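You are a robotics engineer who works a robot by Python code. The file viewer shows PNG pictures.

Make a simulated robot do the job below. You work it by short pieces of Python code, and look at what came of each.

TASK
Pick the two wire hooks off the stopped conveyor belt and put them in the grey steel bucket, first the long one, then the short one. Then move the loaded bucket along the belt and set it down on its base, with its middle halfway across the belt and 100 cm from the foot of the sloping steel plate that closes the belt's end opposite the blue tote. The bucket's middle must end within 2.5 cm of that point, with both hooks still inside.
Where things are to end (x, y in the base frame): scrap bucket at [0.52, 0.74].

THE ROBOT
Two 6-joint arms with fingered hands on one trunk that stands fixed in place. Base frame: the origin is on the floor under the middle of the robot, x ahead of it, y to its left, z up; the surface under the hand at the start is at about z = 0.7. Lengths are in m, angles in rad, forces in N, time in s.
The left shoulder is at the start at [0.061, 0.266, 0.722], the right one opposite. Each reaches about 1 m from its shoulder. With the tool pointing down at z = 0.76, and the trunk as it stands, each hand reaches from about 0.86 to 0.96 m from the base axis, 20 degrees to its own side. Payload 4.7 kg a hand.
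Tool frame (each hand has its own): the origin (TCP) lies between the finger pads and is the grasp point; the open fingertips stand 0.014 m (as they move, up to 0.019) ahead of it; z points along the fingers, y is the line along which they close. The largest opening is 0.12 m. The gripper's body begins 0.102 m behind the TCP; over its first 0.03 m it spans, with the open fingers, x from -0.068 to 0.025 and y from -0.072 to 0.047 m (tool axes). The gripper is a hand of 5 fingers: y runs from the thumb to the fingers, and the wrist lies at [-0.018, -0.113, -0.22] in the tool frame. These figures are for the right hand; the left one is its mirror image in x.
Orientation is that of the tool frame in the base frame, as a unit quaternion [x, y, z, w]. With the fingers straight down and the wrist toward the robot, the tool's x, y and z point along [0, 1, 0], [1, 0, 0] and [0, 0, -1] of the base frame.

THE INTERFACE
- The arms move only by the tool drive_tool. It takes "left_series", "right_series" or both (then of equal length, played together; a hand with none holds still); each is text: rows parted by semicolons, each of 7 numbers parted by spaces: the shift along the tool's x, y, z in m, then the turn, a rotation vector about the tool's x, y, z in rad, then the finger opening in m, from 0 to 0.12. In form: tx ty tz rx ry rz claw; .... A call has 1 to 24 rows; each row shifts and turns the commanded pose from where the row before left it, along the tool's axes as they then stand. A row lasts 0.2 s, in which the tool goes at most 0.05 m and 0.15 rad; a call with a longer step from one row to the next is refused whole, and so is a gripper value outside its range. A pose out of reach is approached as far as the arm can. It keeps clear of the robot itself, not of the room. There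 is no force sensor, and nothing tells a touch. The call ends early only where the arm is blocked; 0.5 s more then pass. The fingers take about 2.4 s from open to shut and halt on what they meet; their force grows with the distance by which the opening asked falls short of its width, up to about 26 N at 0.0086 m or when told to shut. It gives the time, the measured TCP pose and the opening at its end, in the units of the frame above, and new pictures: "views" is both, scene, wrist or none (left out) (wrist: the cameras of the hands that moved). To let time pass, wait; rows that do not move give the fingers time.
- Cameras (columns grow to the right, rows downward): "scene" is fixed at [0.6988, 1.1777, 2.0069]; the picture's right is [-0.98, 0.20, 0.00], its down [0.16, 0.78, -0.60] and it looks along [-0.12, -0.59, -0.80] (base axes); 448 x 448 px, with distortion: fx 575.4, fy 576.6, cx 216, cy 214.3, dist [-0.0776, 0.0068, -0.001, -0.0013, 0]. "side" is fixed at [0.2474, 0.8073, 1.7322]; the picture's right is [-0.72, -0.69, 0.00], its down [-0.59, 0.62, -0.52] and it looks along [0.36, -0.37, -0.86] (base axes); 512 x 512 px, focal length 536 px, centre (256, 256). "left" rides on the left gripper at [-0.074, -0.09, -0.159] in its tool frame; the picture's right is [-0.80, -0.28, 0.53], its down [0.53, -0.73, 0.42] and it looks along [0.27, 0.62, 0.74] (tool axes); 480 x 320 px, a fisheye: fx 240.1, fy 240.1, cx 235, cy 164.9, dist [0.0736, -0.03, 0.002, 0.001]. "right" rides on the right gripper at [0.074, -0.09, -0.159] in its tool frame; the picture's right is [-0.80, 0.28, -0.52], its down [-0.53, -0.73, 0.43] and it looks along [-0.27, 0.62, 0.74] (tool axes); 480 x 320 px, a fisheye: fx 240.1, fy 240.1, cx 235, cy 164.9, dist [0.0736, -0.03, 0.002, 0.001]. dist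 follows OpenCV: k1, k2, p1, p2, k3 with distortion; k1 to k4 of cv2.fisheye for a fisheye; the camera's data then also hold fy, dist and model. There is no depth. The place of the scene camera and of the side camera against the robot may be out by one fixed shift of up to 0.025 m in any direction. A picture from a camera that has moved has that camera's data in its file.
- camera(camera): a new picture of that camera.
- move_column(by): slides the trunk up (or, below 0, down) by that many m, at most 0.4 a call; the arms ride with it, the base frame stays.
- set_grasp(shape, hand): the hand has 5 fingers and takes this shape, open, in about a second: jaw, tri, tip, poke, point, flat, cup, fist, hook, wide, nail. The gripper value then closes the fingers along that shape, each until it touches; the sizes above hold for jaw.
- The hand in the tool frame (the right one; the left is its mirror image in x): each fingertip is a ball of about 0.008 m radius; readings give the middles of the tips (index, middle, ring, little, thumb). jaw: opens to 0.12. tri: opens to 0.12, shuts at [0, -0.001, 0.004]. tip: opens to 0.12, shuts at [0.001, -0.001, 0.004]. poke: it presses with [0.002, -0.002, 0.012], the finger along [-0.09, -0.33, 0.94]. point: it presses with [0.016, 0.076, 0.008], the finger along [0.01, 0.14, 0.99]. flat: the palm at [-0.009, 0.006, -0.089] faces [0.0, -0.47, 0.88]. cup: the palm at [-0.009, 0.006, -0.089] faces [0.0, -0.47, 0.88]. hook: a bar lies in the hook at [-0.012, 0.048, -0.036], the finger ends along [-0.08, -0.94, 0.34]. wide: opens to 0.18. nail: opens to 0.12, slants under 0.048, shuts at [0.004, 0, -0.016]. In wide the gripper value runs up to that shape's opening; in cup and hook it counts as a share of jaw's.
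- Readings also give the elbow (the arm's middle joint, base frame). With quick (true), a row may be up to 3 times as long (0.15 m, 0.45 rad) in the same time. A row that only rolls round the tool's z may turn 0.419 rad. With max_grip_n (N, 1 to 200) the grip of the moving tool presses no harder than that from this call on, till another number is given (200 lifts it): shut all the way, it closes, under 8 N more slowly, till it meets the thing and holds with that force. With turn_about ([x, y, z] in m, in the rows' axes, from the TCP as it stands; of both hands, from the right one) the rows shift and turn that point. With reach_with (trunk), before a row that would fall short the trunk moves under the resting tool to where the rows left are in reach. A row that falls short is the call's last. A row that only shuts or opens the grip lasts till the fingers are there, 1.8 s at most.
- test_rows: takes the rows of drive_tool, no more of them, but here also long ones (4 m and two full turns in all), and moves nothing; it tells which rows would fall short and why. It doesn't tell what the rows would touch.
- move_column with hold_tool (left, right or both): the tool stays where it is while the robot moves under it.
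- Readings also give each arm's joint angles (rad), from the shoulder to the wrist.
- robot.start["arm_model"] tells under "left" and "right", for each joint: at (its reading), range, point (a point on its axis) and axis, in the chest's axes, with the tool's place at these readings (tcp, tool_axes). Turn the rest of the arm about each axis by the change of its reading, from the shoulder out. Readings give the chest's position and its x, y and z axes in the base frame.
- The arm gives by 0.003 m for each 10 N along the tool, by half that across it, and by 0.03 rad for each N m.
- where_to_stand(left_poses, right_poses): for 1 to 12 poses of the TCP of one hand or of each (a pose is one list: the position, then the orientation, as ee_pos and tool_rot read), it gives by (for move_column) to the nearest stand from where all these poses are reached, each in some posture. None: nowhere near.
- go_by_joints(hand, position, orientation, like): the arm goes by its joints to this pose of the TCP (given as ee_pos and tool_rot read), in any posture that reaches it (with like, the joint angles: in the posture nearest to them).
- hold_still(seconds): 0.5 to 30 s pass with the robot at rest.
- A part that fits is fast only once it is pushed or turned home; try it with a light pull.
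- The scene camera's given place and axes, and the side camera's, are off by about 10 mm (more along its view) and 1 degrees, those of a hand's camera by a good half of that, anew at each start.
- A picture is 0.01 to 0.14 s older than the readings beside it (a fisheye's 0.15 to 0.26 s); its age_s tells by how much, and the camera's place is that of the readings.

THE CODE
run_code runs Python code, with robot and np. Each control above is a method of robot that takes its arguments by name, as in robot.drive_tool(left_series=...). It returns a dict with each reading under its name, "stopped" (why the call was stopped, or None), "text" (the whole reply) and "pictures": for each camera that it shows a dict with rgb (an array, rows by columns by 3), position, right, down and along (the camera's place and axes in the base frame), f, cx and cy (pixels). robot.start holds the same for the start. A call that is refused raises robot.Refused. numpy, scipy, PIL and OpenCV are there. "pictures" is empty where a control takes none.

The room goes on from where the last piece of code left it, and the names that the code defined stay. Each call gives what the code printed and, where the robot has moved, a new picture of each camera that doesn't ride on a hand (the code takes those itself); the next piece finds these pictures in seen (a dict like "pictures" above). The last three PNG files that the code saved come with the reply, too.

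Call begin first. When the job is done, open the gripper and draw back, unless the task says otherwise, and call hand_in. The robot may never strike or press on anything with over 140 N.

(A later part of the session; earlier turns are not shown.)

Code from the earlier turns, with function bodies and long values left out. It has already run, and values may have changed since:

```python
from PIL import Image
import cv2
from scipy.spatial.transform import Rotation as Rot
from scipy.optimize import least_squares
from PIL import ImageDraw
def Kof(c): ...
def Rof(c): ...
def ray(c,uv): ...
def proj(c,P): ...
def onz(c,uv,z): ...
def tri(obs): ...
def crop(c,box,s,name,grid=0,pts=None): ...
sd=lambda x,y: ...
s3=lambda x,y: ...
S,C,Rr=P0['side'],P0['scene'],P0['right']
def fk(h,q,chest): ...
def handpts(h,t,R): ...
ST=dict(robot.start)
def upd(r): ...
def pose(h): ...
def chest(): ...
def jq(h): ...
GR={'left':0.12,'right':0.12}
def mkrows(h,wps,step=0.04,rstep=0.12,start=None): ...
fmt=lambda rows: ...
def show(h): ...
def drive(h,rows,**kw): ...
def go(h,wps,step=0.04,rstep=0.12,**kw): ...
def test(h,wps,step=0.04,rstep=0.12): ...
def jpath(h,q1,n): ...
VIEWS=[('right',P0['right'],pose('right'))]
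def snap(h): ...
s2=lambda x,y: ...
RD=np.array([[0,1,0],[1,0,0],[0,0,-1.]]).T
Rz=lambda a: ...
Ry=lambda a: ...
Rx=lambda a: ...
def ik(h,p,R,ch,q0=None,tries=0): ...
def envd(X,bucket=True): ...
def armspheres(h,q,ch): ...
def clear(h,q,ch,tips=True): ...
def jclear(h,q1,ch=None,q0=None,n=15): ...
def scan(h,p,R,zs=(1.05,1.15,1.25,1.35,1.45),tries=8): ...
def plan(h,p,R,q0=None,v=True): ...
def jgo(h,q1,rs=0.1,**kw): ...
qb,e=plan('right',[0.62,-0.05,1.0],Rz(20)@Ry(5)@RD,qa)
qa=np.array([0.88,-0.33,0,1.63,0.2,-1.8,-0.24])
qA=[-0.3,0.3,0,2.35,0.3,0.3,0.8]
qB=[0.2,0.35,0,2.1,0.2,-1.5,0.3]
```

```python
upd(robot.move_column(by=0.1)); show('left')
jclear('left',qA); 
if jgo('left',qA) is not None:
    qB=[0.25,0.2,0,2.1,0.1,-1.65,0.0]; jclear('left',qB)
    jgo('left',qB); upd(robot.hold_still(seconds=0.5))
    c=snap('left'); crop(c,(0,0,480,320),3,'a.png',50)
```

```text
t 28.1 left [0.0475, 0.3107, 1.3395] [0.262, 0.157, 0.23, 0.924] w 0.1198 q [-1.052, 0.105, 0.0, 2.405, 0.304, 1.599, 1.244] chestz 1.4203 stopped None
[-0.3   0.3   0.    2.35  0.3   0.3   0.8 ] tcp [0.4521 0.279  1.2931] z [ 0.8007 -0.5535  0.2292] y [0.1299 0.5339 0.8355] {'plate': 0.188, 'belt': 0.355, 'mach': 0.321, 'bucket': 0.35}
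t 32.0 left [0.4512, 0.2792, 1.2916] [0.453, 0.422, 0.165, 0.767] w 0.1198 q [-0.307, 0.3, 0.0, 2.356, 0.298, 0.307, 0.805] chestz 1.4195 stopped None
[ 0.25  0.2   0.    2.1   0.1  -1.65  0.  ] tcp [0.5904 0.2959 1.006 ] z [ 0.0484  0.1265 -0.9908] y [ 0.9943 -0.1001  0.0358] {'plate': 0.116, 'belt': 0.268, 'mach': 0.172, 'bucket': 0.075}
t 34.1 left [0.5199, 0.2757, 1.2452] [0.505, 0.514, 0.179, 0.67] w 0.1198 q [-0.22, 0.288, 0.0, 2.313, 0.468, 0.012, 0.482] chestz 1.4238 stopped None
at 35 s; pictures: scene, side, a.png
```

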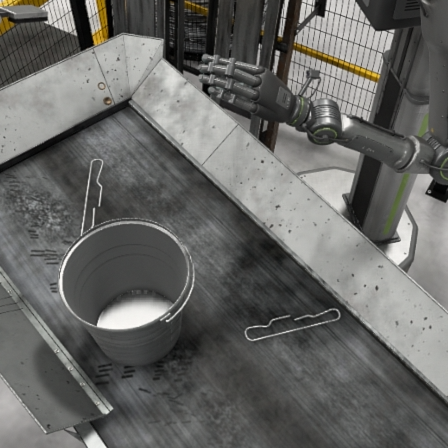

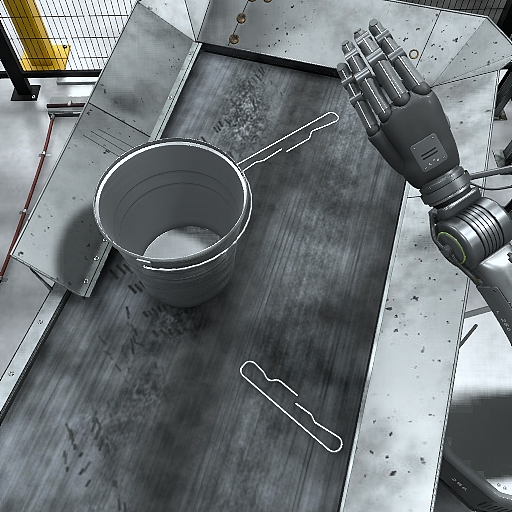

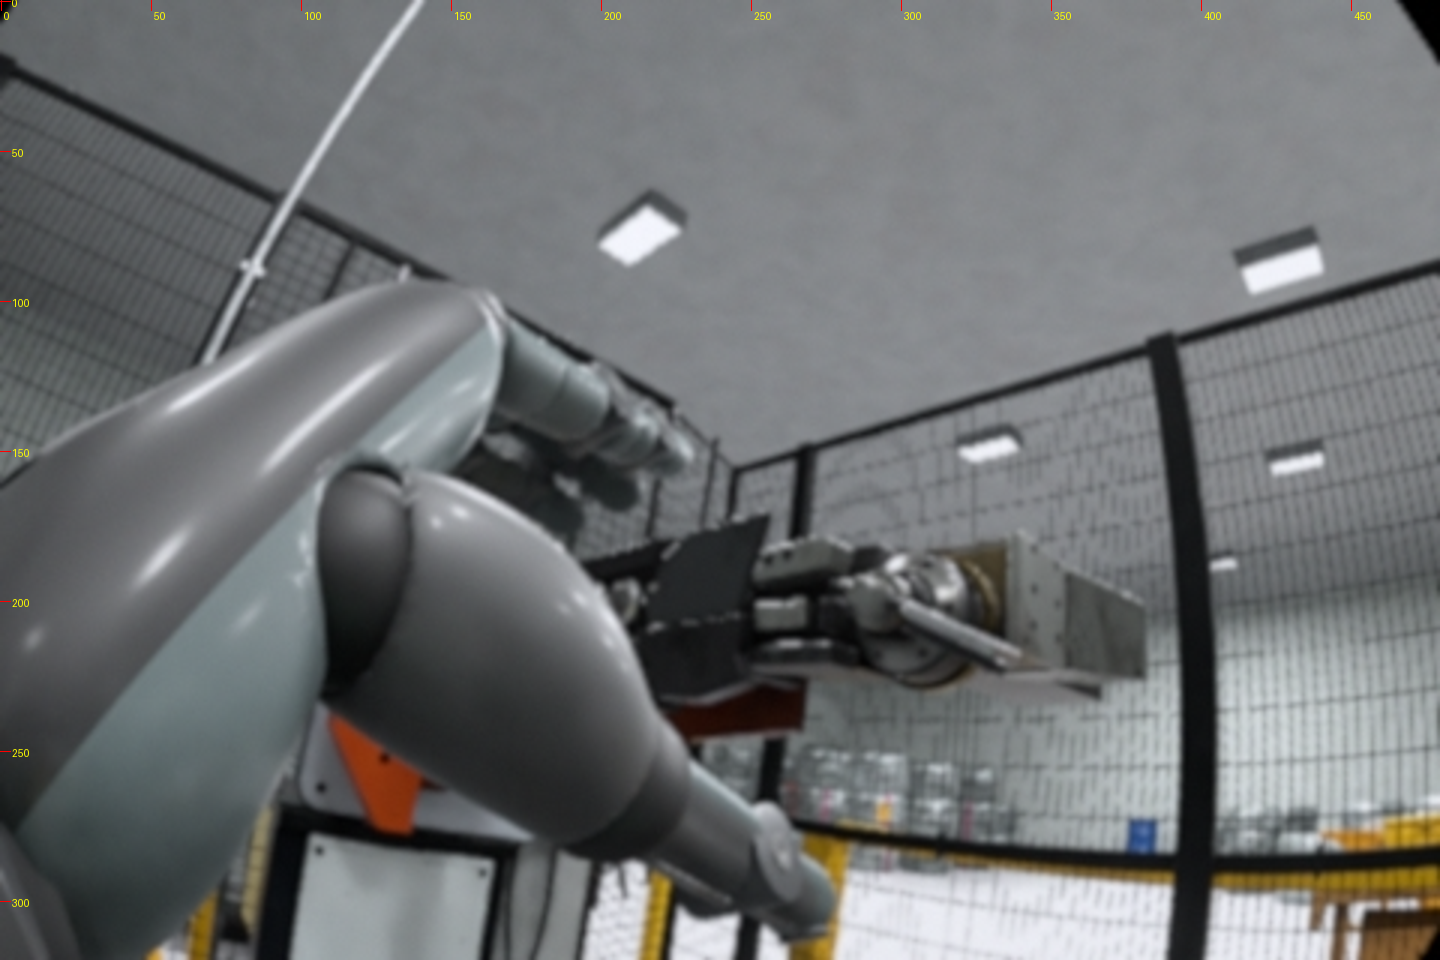

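```python
def drive(h,rows,**kw):
    r=None
    for i in range(0,len(rows),24):
        r=upd(robot.drive_tool(**{h+'_series':fmt(rows[i:i+24])},**kw)); GR[h]=rows[i:i+24][-1][6]
        extra=[l for l in r['text'].split('\n') if not l.startswith(('t:','left_','right_','trunk travel','chest '))]
        if extra: print('MSG',extra)
        if r['stopped'] or any('short' in l for l in extra): print('STOPPED',r['stopped']); break
    show(h); return r
print(ST['text'])
V=[v[1] for v in VIEWS]; print([v[0] for v in VIEWS])
print('darkplate top',tri([(V[6],s3(768,515)),(V[2],s3(760,195))]))
print('darkplate bot',tri([(V[6],s3(668,700)),(V[2],s3(645,365))]))
print('orange tip',tri([(V[6],s3(412,835)),(V[2],s3(552,390)),(V[3],s3(893,112))]))
print('orange bar',tri([(V[6],s3(803,727)),(V[3],s3(1247,167))]))
W=jpath('left',qB,18); test('left',W)
```

```text
taken
['right', 'right', 'right', 'right', 'right', 'right', 'left']
darkplate top (array([0.963 , 0.2696, 1.4612]), [array([-0.7, -2. ]), array([0.1, 2.4])])
darkplate bot (array([1.0448, 0.3418, 1.2784]), [array([0.1, 0.3]), array([-0.1, -0.3])])
orange tip (array([1.5444, 0.804 , 1.0204]), [array([-0.1, -1.4]), array([1.1, 0.7]), array([-1.8,  0.5])])
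orange bar (array([1.1693, 0.1987, 1.2813]), [array([-0.,  0.]), array([ 0., -0.])])
18 every row is in reach
left fingertips at the last pose, as now bent (base frame): [[0.658, 0.281, 1.007], [0.66, 0.301, 1.008], [0.663, 0.32, 1.016], [0.662, 0.335, 1.04], [0.523, 0.302, 1.004]]
at 35 s; pictures: scene, side
```

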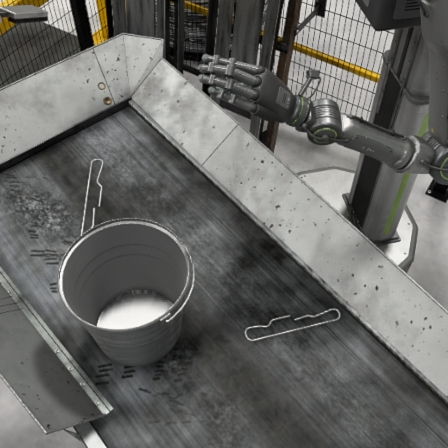

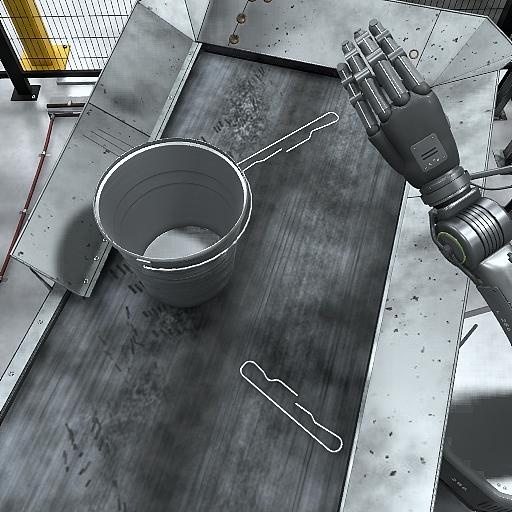

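```python
def jj(h,q):
    P,t,R=fk(h,q,chest())
    r=upd(robot.go_by_joints(hand=h,position=[float(x) for x in t],orientation=[float(x) for x in Rot.from_matrix(R).as_quat()],like=[float(x) for x in q]))
    extra=[l for l in r['text'].split('\n') if not l.startswith(('t:','left_','right_','trunk travel','chest '))]
    if extra: print('MSG',extra)
    show(h); return r
qm=[-0.1,0.25,0,2.25,0.3,-0.6,0.35]; jclear('left',qm); jj('left',qm)
jclear('left',qB); jgo('left',qB); upd(robot.hold_still(seconds=0.5))
c=snap('left'); crop(c,(0,0,480,320),3,'a.png',50)
```

```text
[-0.1   0.25  0.    2.25  0.3  -0.6   0.35] tcp [0.5849 0.2667 1.1135] z [ 0.7332 -0.3272 -0.5961] y [0.6667 0.1734 0.7249] {'plate': 0.14, 'belt': 0.318, 'mach': 0.191, 'bucket': 0.203}
t 36.5 left [0.5844, 0.2671, 1.1131] [0.623, 0.64, 0.157, 0.422] w 0.1199 q [-0.103, 0.246, 0.0, 2.257, 0.295, -0.599, 0.351] chestz 1.4237 stopped None
[ 0.25  0.2   0.    2.1   0.1  -1.65  0.  ] tcp [0.5912 0.2953 1.0102] z [ 0.0484  0.1265 -0.9908] y [ 0.9943 -0.1001  0.0358] {'plate': 0.119, 'belt': 0.272, 'mach': 0.195, 'bucket': 0.078}
MSG ["left joints allow a turn about the tool's z of: [1.571, -1.047]"]
t 39.2 left [0.5919, 0.2948, 1.0102] [0.739, 0.671, 0.059, -0.032] w 0.1199 q [0.255, 0.201, 0.0, 2.107, 0.105, -1.662, 0.003] chestz 1.4224 stopped None
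at 40 s; pictures: scene, side, a.png
```

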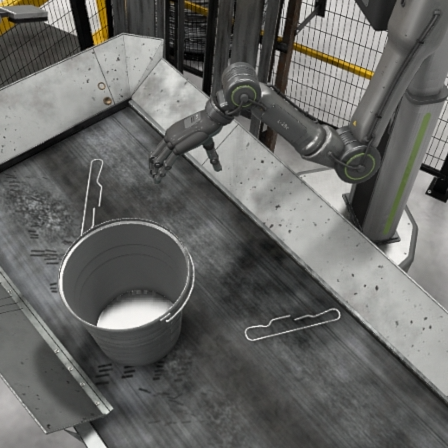

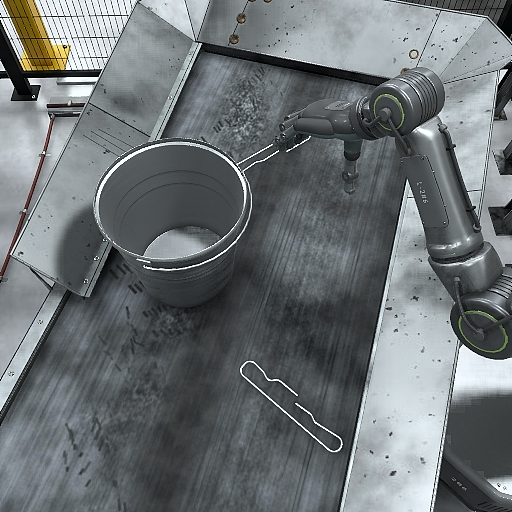

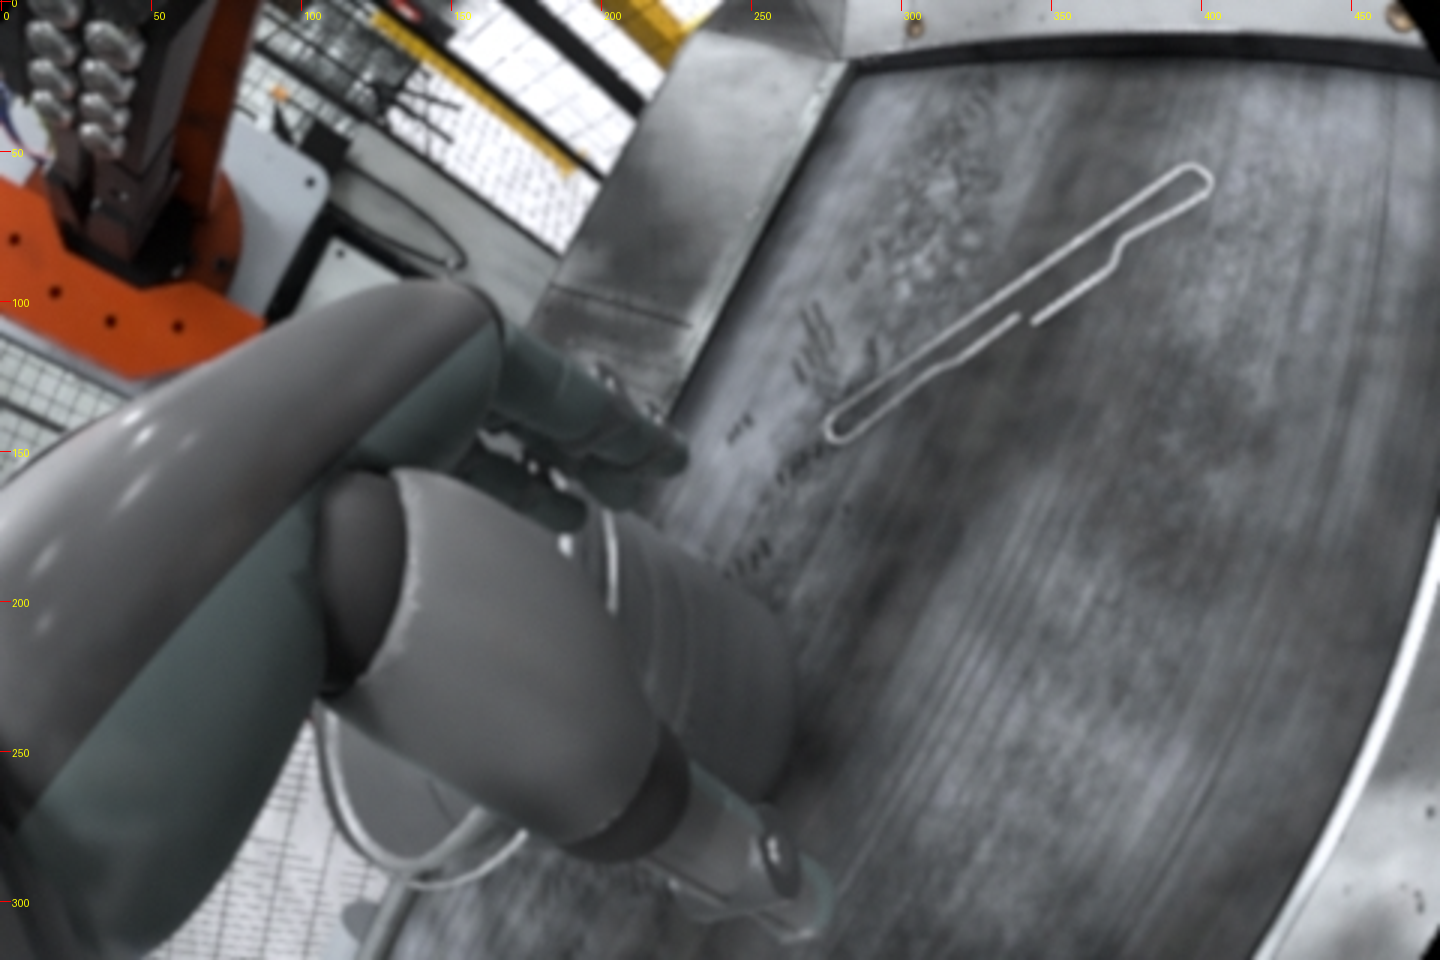

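```python
q1,e=plan('left',[0.58,0.42,1.03],Rz(55)@Ry(0)@RD)
q2,e=plan('left',[0.45,0.68,1.03],Rz(40)@Ry(0)@RD,q1)
q3,e=plan('left',[0.38,0.60,0.95],Rz(85)@Ry(0)@RD,q2)
q3,e=plan('left',[0.42,0.72,0.98],Rz(0)@Ry(0)@RD,q2)
```

```text
err 0.0000 [ 0.3208  0.3603  0.      2.0331 -0.1935 -1.9844  0.8959] tcp [0.58 0.42 1.03] z [ 0.  0. -1.] y [0.5736 0.8192 0.    ] {'plate': 0.133, 'belt': 0.271, 'mach': 0.206, 'bucket': 0.043}
err 0.0000 [-0.2854  1.3144  0.      1.9357  0.6495 -1.0822  1.1713] tcp [0.45 0.68 1.03] z [ 0.  0. -1.] y [0.766  0.6428 0.    ] {'plate': 0.174, 'belt': 0.272, 'mach': 0.206, 'bucket': 0.046}
err 0.0000 [-0.1713  0.8006  0.      2.0986  0.1526 -1.8792  1.6383] tcp [0.38 0.6  0.95] z [ 0. -0. -1.] y [ 0.0872  0.9962 -0.    ] {'plate': 0.227, 'belt': 0.226, 'mach': 0.438, 'bucket': 0.207}
err 0.0000 [-0.3969  1.3277  0.      1.5943  1.4543 -0.5571 -0.174 ] tcp [0.42 0.72 0.98] z [ 0. -0. -1.] y [1. 0. 0.] {'plate': 0.288, 'belt': 0.253, 'mach': 0.466, 'bucket': 0.196}
at 40 s; pictures: none, as the robot has not moved
```

```python
for p,R,n in(([0.56,0.44,1.06],Rz(50)@Ry(-8)@RD,'a'),([0.48,0.66,1.08],Rz(45)@RD,'b'),([0.36,0.64,0.98],Rz(70)@RD,'c')):
    q,e=plan('left',p,R)
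    if e>0.003 or jgo('left',q) is None: break
    upd(robot.hold_still(seconds=0.5))
    c=snap('left'); crop(c,(0,0,480,320),3,n+'.png',50)
```

```text
err 0.0000 [ 0.2542  0.4003  0.      2.1811 -0.2317 -1.9345  0.81  ] tcp [0.56 0.44 1.06] z [ 0.0895  0.1066 -0.9903] y [0.6365 0.7586 0.1392] {'plate': 0.133, 'belt': 0.271, 'mach': 0.218, 'bucket': 0.063}
MSG ["left joints allow a turn about the tool's z of: [2.793, -0.175]"]
t 42.2 left [0.5598, 0.4395, 1.0596] [0.341, 0.937, 0.065, 0.027] w 0.1199 q [0.253, 0.394, 0.0, 2.189, -0.234, -1.934, 0.813] chestz 1.4224 stopped None
err 0.0000 [-0.1403  1.3257  0.      1.9951  0.6884 -1.3055  1.2458] tcp [0.48 0.66 1.08] z [-0.  0. -1.] y [ 0.7071  0.7071 -0.    ] {'plate': 0.164, 'belt': 0.283, 'mach': 0.243, 'bucket': 0.092}
MSG ["left joints allow a turn about the tool's z of: [2.443, -0.698]"]
t 45.9 left [0.4806, 0.6607, 1.0814] [0.381, 0.924, -0.001, 0.0] w 0.1199 q [-0.136, 1.328, 0.0, 1.997, 0.691, -1.309, 1.25] chestz 1.4226 stopped None
err 0.0000 [-0.3392  1.0764  0.      2.1445  0.3571 -1.5766  1.6294] tcp [0.36 0.64 0.98] z [ 0. -0. -1.] y [ 0.342   0.9397 -0.    ] {'plate': 0.245, 'belt': 0.256, 'mach': 0.415, 'bucket': 0.204}
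MSG ["left joints allow a turn about the tool's z of: [1.222, -0.524]"]
t 47.9 left [0.3575, 0.6393, 0.9793] [0.173, 0.985, 0.002, -0.001] w 0.1199 q [-0.347, 1.079, 0.0, 2.154, 0.351, -1.58, 1.635] chestz 1.4225 stopped None
at 48 s; pictures: scene, side, a.png, b.png, c.png
```

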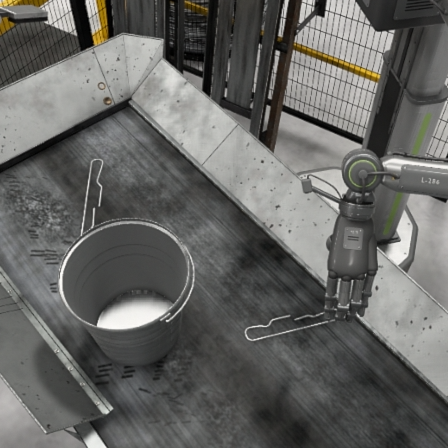

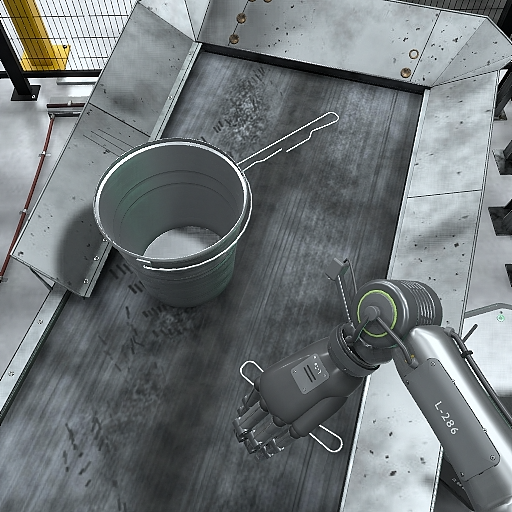

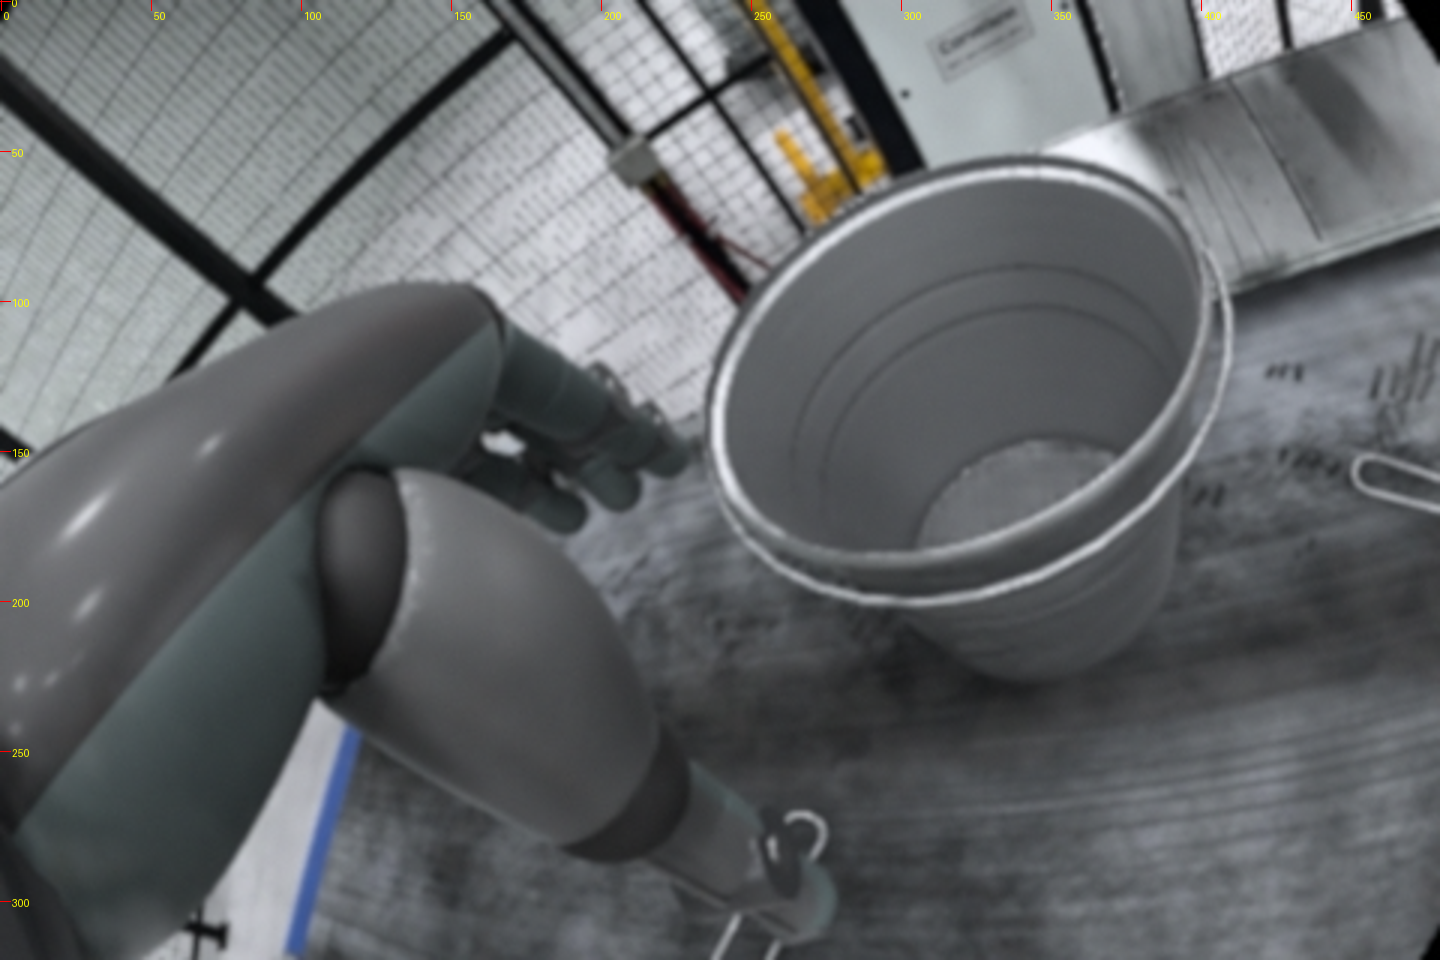

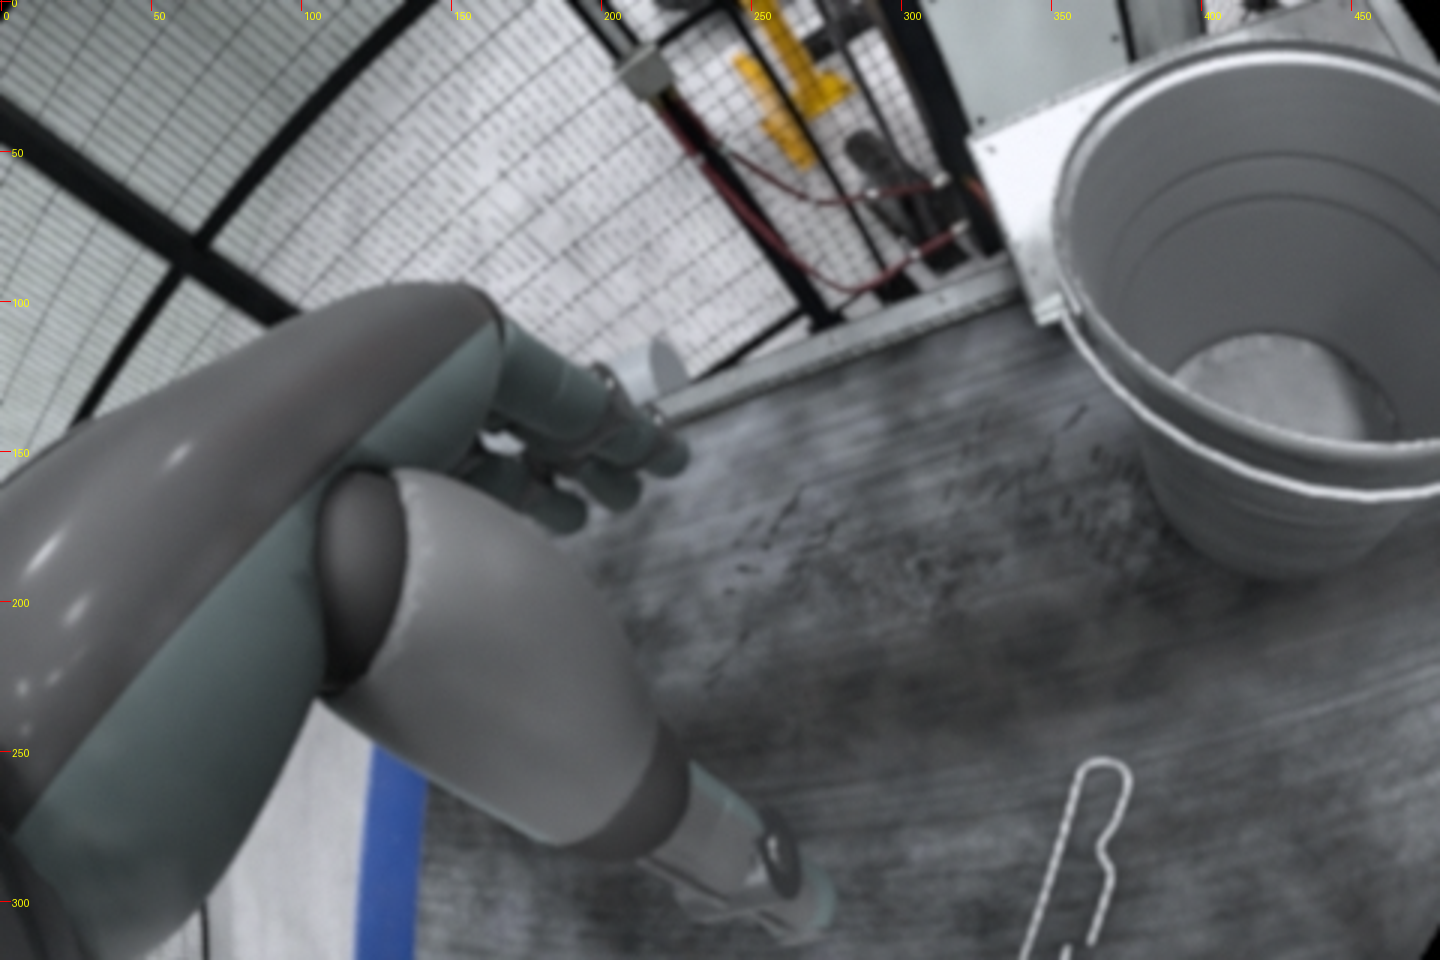

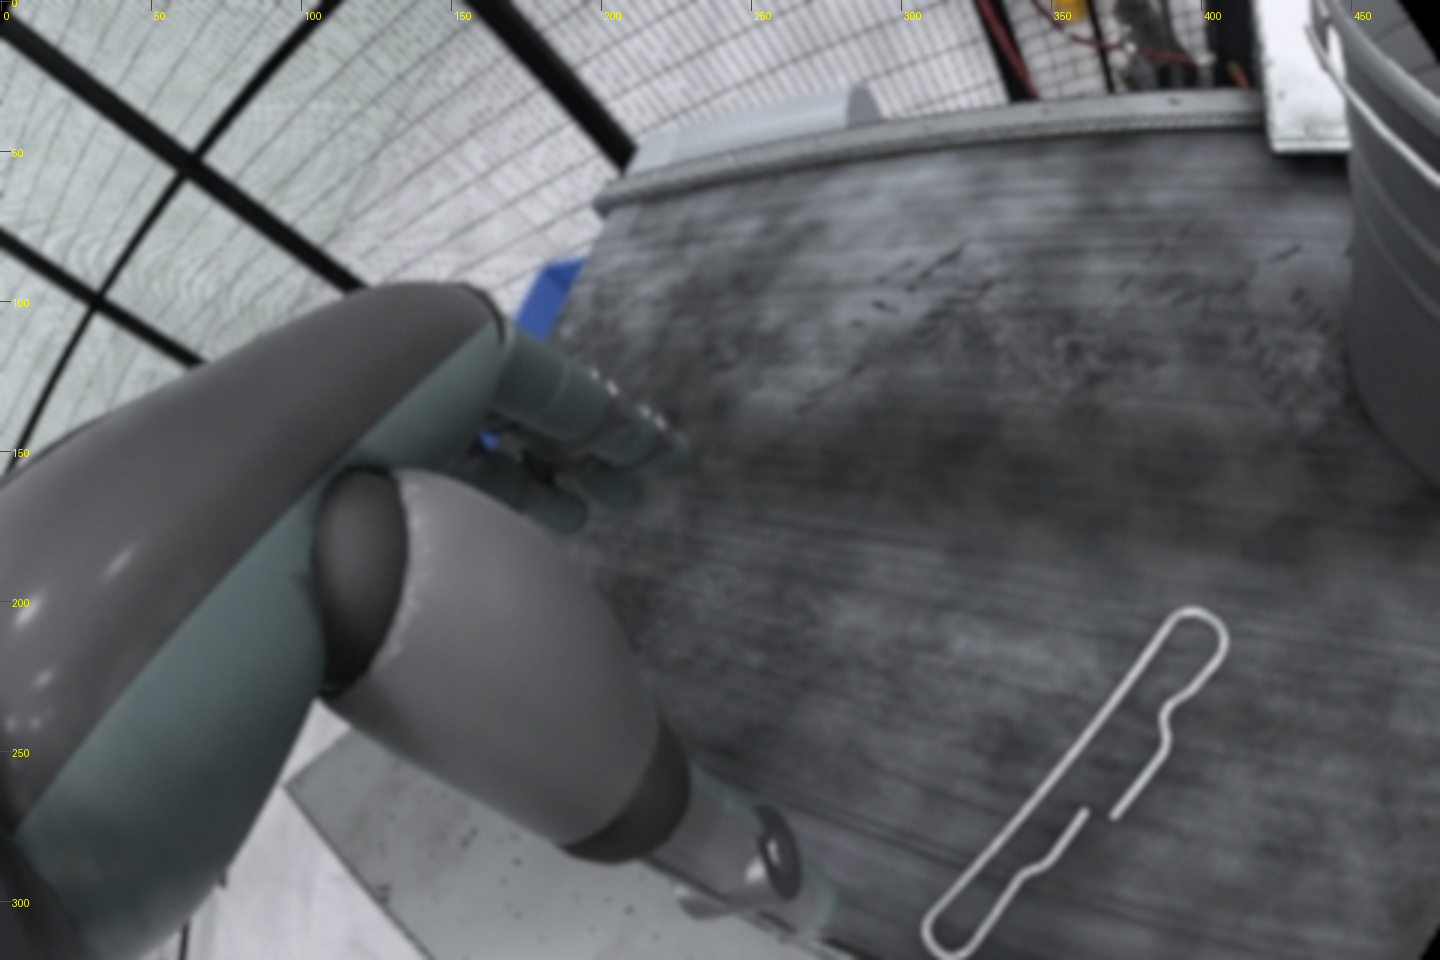

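```python
V=[v[1] for v in VIEWS]
OB={
'LA':{'S':(753,397),'C':(297,619),0:(491,495),1:(283,397),3:(627,772),4:(463,279),5:(343,339),7:(1035,323)},
'LB':{'S':(740,391),'C':(283,624),0:(496,482),1:(285,390),3:(638,762),4:(476,266),5:(352,330),7:(1018,316)},
'SA':{'S':(781,1038),'C':(870,947),3:(15,430),9:(1092,943),10:(1114,817)},
'SB':{'S':(777,1059),'C':(884,959),3:(8,422),9:(1067,947),10:(1086,811)},
'bolt':{'S':(1065,190),'C':(322,302),5:(567,712),1:(456,519),7:(1404,17)},
'ring':{'S':(1086,142),'C':(305,258),5:(630,731)},
'b2':{'S':(614,102),0:(765,343),1:(434,300),2:(748,913),4:(890,271),5:(690,369),7:(915,28)},
'b3':{'S':(633,47),0:(812,342),1:(461,299),2:(794,914),5:(737,375),3:(1068,787)},
'b4':{2:(844,919),3:(1124,812)},'b5':{2:(851,947),3:(1124,850)},
'seam':{'S':(1070,519),'C':(608,495),0:(412,862),4:(100,653),5:(42,499)},
'seamo':{'S':(1265,498),'C':(714,374)},
'fco':{'S':(30,670),'C':(140,1300),9:(970,137)},
'fbolt':{'S':(54,665),'C':(146,1279),9:(991,149)},
'c1':{2:(483,383),3:(808,100),6:(319,850)},'c2':{2:(623,443),3:(962,194),6:(482,872),7:(340,253)},
'c3':{2:(437,489),3:(741,216),8:(905,93)},'c4':{2:(571,540),3:(884,297),5:(591,82)},
'h1':{2:(497,330),3:(831,41),6:(321,788)},'h2':{2:(683,414),3:(1036,173),7:(310,182)},
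'jb':{2:(274,345),3:(572,45),8:(636,162),9:(645,72)},
'fx':{8:(250,287),9:(192,255),10:(190,167)},
'fseam':{'S':(392,357),0:(448,198),2:(480,740),5:(447,165),7:(690,326),8:(1321,238)},
'fseamo':{'S':(234,271),0:(466,62),2:(519,632),5:(505,76),7:(549,284),8:(1229,82)},
'corner':{'S':(1130,232),'C':(392,295),5:(505,790)},
}
OBS={k:[(v,(sd(*u) if v=='S' else s2(*u) if v==1 else s3(*u))) for v,u in o.items()] for k,o in OB.items()}
CAL={k:np.zeros(6) for k in('S','C','left','right')}
def fix(c,k,x=None):
    x=CAL[k] if x is None else x
    R=Rof(c); U,_,Vt=np.linalg.svd(R); R=U@Vt
    R2=R@Rot.from_rotvec(x[3:]).as_matrix(); d=dict(c)
    d['position']=c['position']+R@x[:3]; d['right'],d['down'],d['along']=R2.T
    return d
def cam(v,cal=None):
    cal=CAL if cal is None else cal
    if v=='S': return fix(S,'S',cal['S'])
    if v=='C': return fix(C,'C',cal['C'])
    return fix(VIEWS[v][1],VIEWS[v][0],cal[VIEWS[v][0]])
def ba(OBS,extra=None):
    names=list(OBS); X0=np.array([tri([(cam(v),u) for v,u in OBS[k]])[0] for k in names])
    byv={}
    for i,k in enumerate(names):
        for v,u in OBS[k]: byv.setdefault(v,[]).append((i,u))
    keys=list(CAL)
    sig={'S':[.02]*3+[.02]*3,'C':[.02]*3+[.02]*3,'left':[.005]*3+[.01]*3,'right':[.005]*3+[.01]*3}
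    def f(x):
        cal={k:x[6*i:6*i+6] for i,k in enumerate(keys)}; X=x[24:].reshape(-1,3); r=[]
        for v,l in byv.items():
            r.append(((proj(cam(v,cal),X[[i for i,u in l]])-np.array([u for i,u in l]))/0.6).ravel())
        for k in keys: r.append(cal[k]/np.array(sig[k]))
        return np.concatenate(r)
    o=least_squares(f,np.r_[np.concatenate([CAL[k] for k in keys]),X0.ravel()],loss='soft_l1',x_scale=0.01,max_nfev=40)
    for i,k in enumerate(keys): CAL[k]=o.x[6*i:6*i+6].copy()
    return dict(zip(names,o.x[24:].reshape(-1,3)))
PT=ba(OBS)
for k in CAL: print(k,CAL[k])
for k in PT: print(k,PT[k],{v:np.round(proj(cam(v),PT[k])[0]-u,1).tolist() for v,u in OBS[k]})
```

```text
S [-0.0009  0.0094 -0.0023 -0.0074 -0.0074 -0.0039]
C [ 0.0006  0.0149  0.0314  0.0116 -0.0079  0.0004]
left [ 0.0009  0.0014  0.0085 -0.0092  0.0032  0.0016]
right [ 0.0009  0.0022  0.0122 -0.0064  0.0045 -0.0025]
LA [0.8288 0.1054 0.7009] {'S': [-0.2, 0.2], 'C': [0.3, 0.1], 0: [0.5, 0.2], 1: [-0.2, -0.6], 3: [-0.0, 0.7], 4: [0.4, -0.0], 5: [-0.5, -0.3], 7: [-0.2, -0.0]}
LB [0.8421 0.1096 0.7031] {'S': [-0.2, 0.0], 'C': [0.3, -0.1], 0: [-0.1, -0.1], 1: [-0.4, -0.7], 3: [0.3, 0.3], 4: [0.1, -0.2], 5: [-0.2, 0.2], 7: [0.2, 0.0]}
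SA [0.3944 0.5497 0.7045] {'S': [0.0, -0.2], 'C': [-0.0, -0.0], 3: [-0.2, 0.2], 9: [-0.7, 0.0], 10: [0.2, -0.0]}
SB [0.3863 0.5632 0.7035] {'S': [-0.1, -0.2], 'C': [-0.1, 0.4], 3: [-0.1, -0.1], 9: [-0.2, 0.1], 10: [0.2, 0.2]}
bolt [ 0.7666 -0.3026  0.7338] {'S': [0.2, 0.3], 'C': [0.2, -0.0], 5: [-0.0, 0.0], 1: [0.3, -0.2], 7: [-0.4, -0.1]}
ring [ 0.7787 -0.3423  0.7647] {'S': [0.0, -0.1], 'C': [-0.3, -0.1], 5: [-0.3, 0.1]}
b2 [ 1.2017 -0.0769  0.7351] {'S': [-0.2, 0.1], 0: [-0.3, 0.4], 1: [-0.0, 0.5], 2: [-0.3, -0.4], 4: [1.1, 0.0], 5: [-0.0, 0.0], 7: [-0.0, -0.2]}
b3 [ 1.2169 -0.1229  0.7716] {'S': [-0.2, -0.1], 0: [0.1, 0.1], 1: [-0.6, 0.6], 2: [-0.1, -0.2], 5: [0.0, 0.1], 3: [0.3, 0.0]}
b4 [ 1.2327 -0.1768  0.8035] {2: [-0.1, 0.2], 3: [0.1, -0.1]}
b5 [ 1.1944 -0.2018  0.806 ] {2: [-0.1, 0.2], 3: [0.1, -0.1]}
seam [0.5156 0.0293 0.7227] {'S': [0.7, 0.2], 'C': [-0.2, 0.1], 0: [-0.0, 0.0], 4: [0.1, -0.1], 5: [0.1, -0.2]}
seamo [ 0.3935 -0.0442  0.7941] {'S': [-0.1, 0.2], 'C': [-0.1, -0.2]}
fco [0.9641 0.7661 0.8295] {'S': [-0.4, -0.0], 'C': [0.0, -0.3], 9: [0.1, 0.4]}
fbolt [0.9621 0.7497 0.8188] {'S': [0.2, 0.1], 'C': [0.0, 0.2], 9: [0.1, -0.5]}
c1 [1.56   0.9786 0.9273] {2: [0.4, -0.1], 3: [-0.4, -0.0], 6: [0.1, 0.1]}
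c2 [1.8017 0.7432 0.9266] {2: [0.3, 0.2], 3: [-0.4, -0.1], 6: [-0.0, -0.3], 7: [0.1, -0.0]}
c3 [1.5518 0.9742 0.6608] {2: [0.1, -0.5], 3: [-0.6, -0.1], 8: [0.7, -0.0]}
c4 [1.8332 0.7602 0.6409] {2: [0.7, -0.2], 3: [-0.0, 0.3], 5: [-0.7, -0.1]}
h1 [1.55   0.9938 1.0424] {2: [0.6, 0.3], 3: [-0.5, -0.0], 6: [-0.0, -0.2]}
h2 [1.8737 0.6834 1.0418] {2: [0.1, 0.5], 3: [-0.2, -0.3], 7: [-0.1, -0.1]}
jb [1.2934 1.3735 0.7899] {2: [0.9, -0.7], 3: [-0.1, 0.0], 8: [-0.6, 0.2], 9: [0.4, 0.2]}
fx [0.6613 1.4622 1.1497] {8: [-9.2, 6.1], 9: [-0.1, 0.2], 10: [73.0, -93.2]}
fseam [1.0944 0.3257 0.7295] {'S': [0.3, 0.0], 0: [0.2, 0.4], 2: [0.2, -0.7], 5: [0.0, 0.1], 7: [0.2, -0.1], 8: [-0.9, -0.1]}
fseamo [1.1959 0.4041 0.8256] {'S': [0.1, -0.2], 0: [0.4, 0.2], 2: [0.2, -0.2], 5: [-0.4, 0.0], 7: [1.1, 0.8], 8: [-0.5, -0.6]}
corner [ 0.6924 -0.3179  0.7168] {'S': [-0.1, -0.4], 'C': [-0.2, 0.1], 5: [-0.4, 0.2]}
at 48 s; pictures: none, as the robot has not moved
```

```python
OBS.pop('fx'); PT=ba(OBS)
for k in CAL: print(k,CAL[k])
print({k:PT[k] for k in('LA','LB','SA','SB')})
def ortho(c,x0,x1,y0,y1,z,res,grid=0.05):
    # picture: up = +x, left = +y
    xs=np.arange(x1,x0,-res); ys=np.arange(y1,y0,-res); X,Y=np.meshgrid(xs,ys,indexing='ij')
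    uv=proj(c,np.c_[X.ravel(),Y.ravel(),np.full(X.size,z)]).astype(np.float32).reshape(X.shape+(2,))
    im=Image.fromarray(cv2.remap(c['rgb'],uv[...,0],uv[...,1],cv2.INTER_CUBIC)); d=ImageDraw.Draw(im)
    if grid:
        for x in np.arange(np.ceil(x0/grid)*grid,x1,grid):
            d.text((2,(x1-x)/res-10),'%.2f'%x,fill=(255,255,0))
            for y in np.arange(np.ceil(y0/grid)*grid,y1,grid):
                u,v=(y1-y)/res,(x1-x)/res; d.line([u-3,v,u+3,v],fill=(255,0,0)); d.line([u,v-3,u,v+3],fill=(255,0,0))
        for y in np.arange(np.ceil(y0/grid)*grid,y1,grid): d.text(((y1-y)/res+2,2),'%.2f'%y,fill=(255,255,0))
    return im
def stack(ims,name,hor=False):
    if hor: o=np.concatenate([np.array(i) for i in ims],1)
    else: o=np.concatenate([np.array(i) for i in ims],0)
    Image.fromarray(o).save(name)
stack([ortho(cam(v),0.77,0.93,-0.12,0.33,0.702,0.0004,0.02) for v in(4,7,0)],'a.png')
stack([ortho(cam(v),0.26,0.55,0.5,0.62,0.702,0.0003,0.02) for v in(10,'S','C')],'b.png',True)
ortho(cam('S'),0.0,1.35,-0.45,1.15,0.70,0.00125,0.1).save('c.png')
```

```text
S [-0.0023  0.0099 -0.0033 -0.0072 -0.0068 -0.004 ]
C [ 0.0005  0.0161  0.0296  0.0121 -0.0079  0.0006]
left [-0.0002  0.0005  0.0093 -0.0102  0.0044  0.0015]
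right [ 0.0006  0.0013  0.0123 -0.0072  0.0051 -0.0024]
{'LA': array([0.8293, 0.1056, 0.7009]), 'LB': array([0.8426, 0.1098, 0.703 ]), 'SA': array([0.3945, 0.5505, 0.7042]), 'SB': array([0.3865, 0.564 , 0.7033])}
at 48 s; pictures: a.png, b.png, c.png
```

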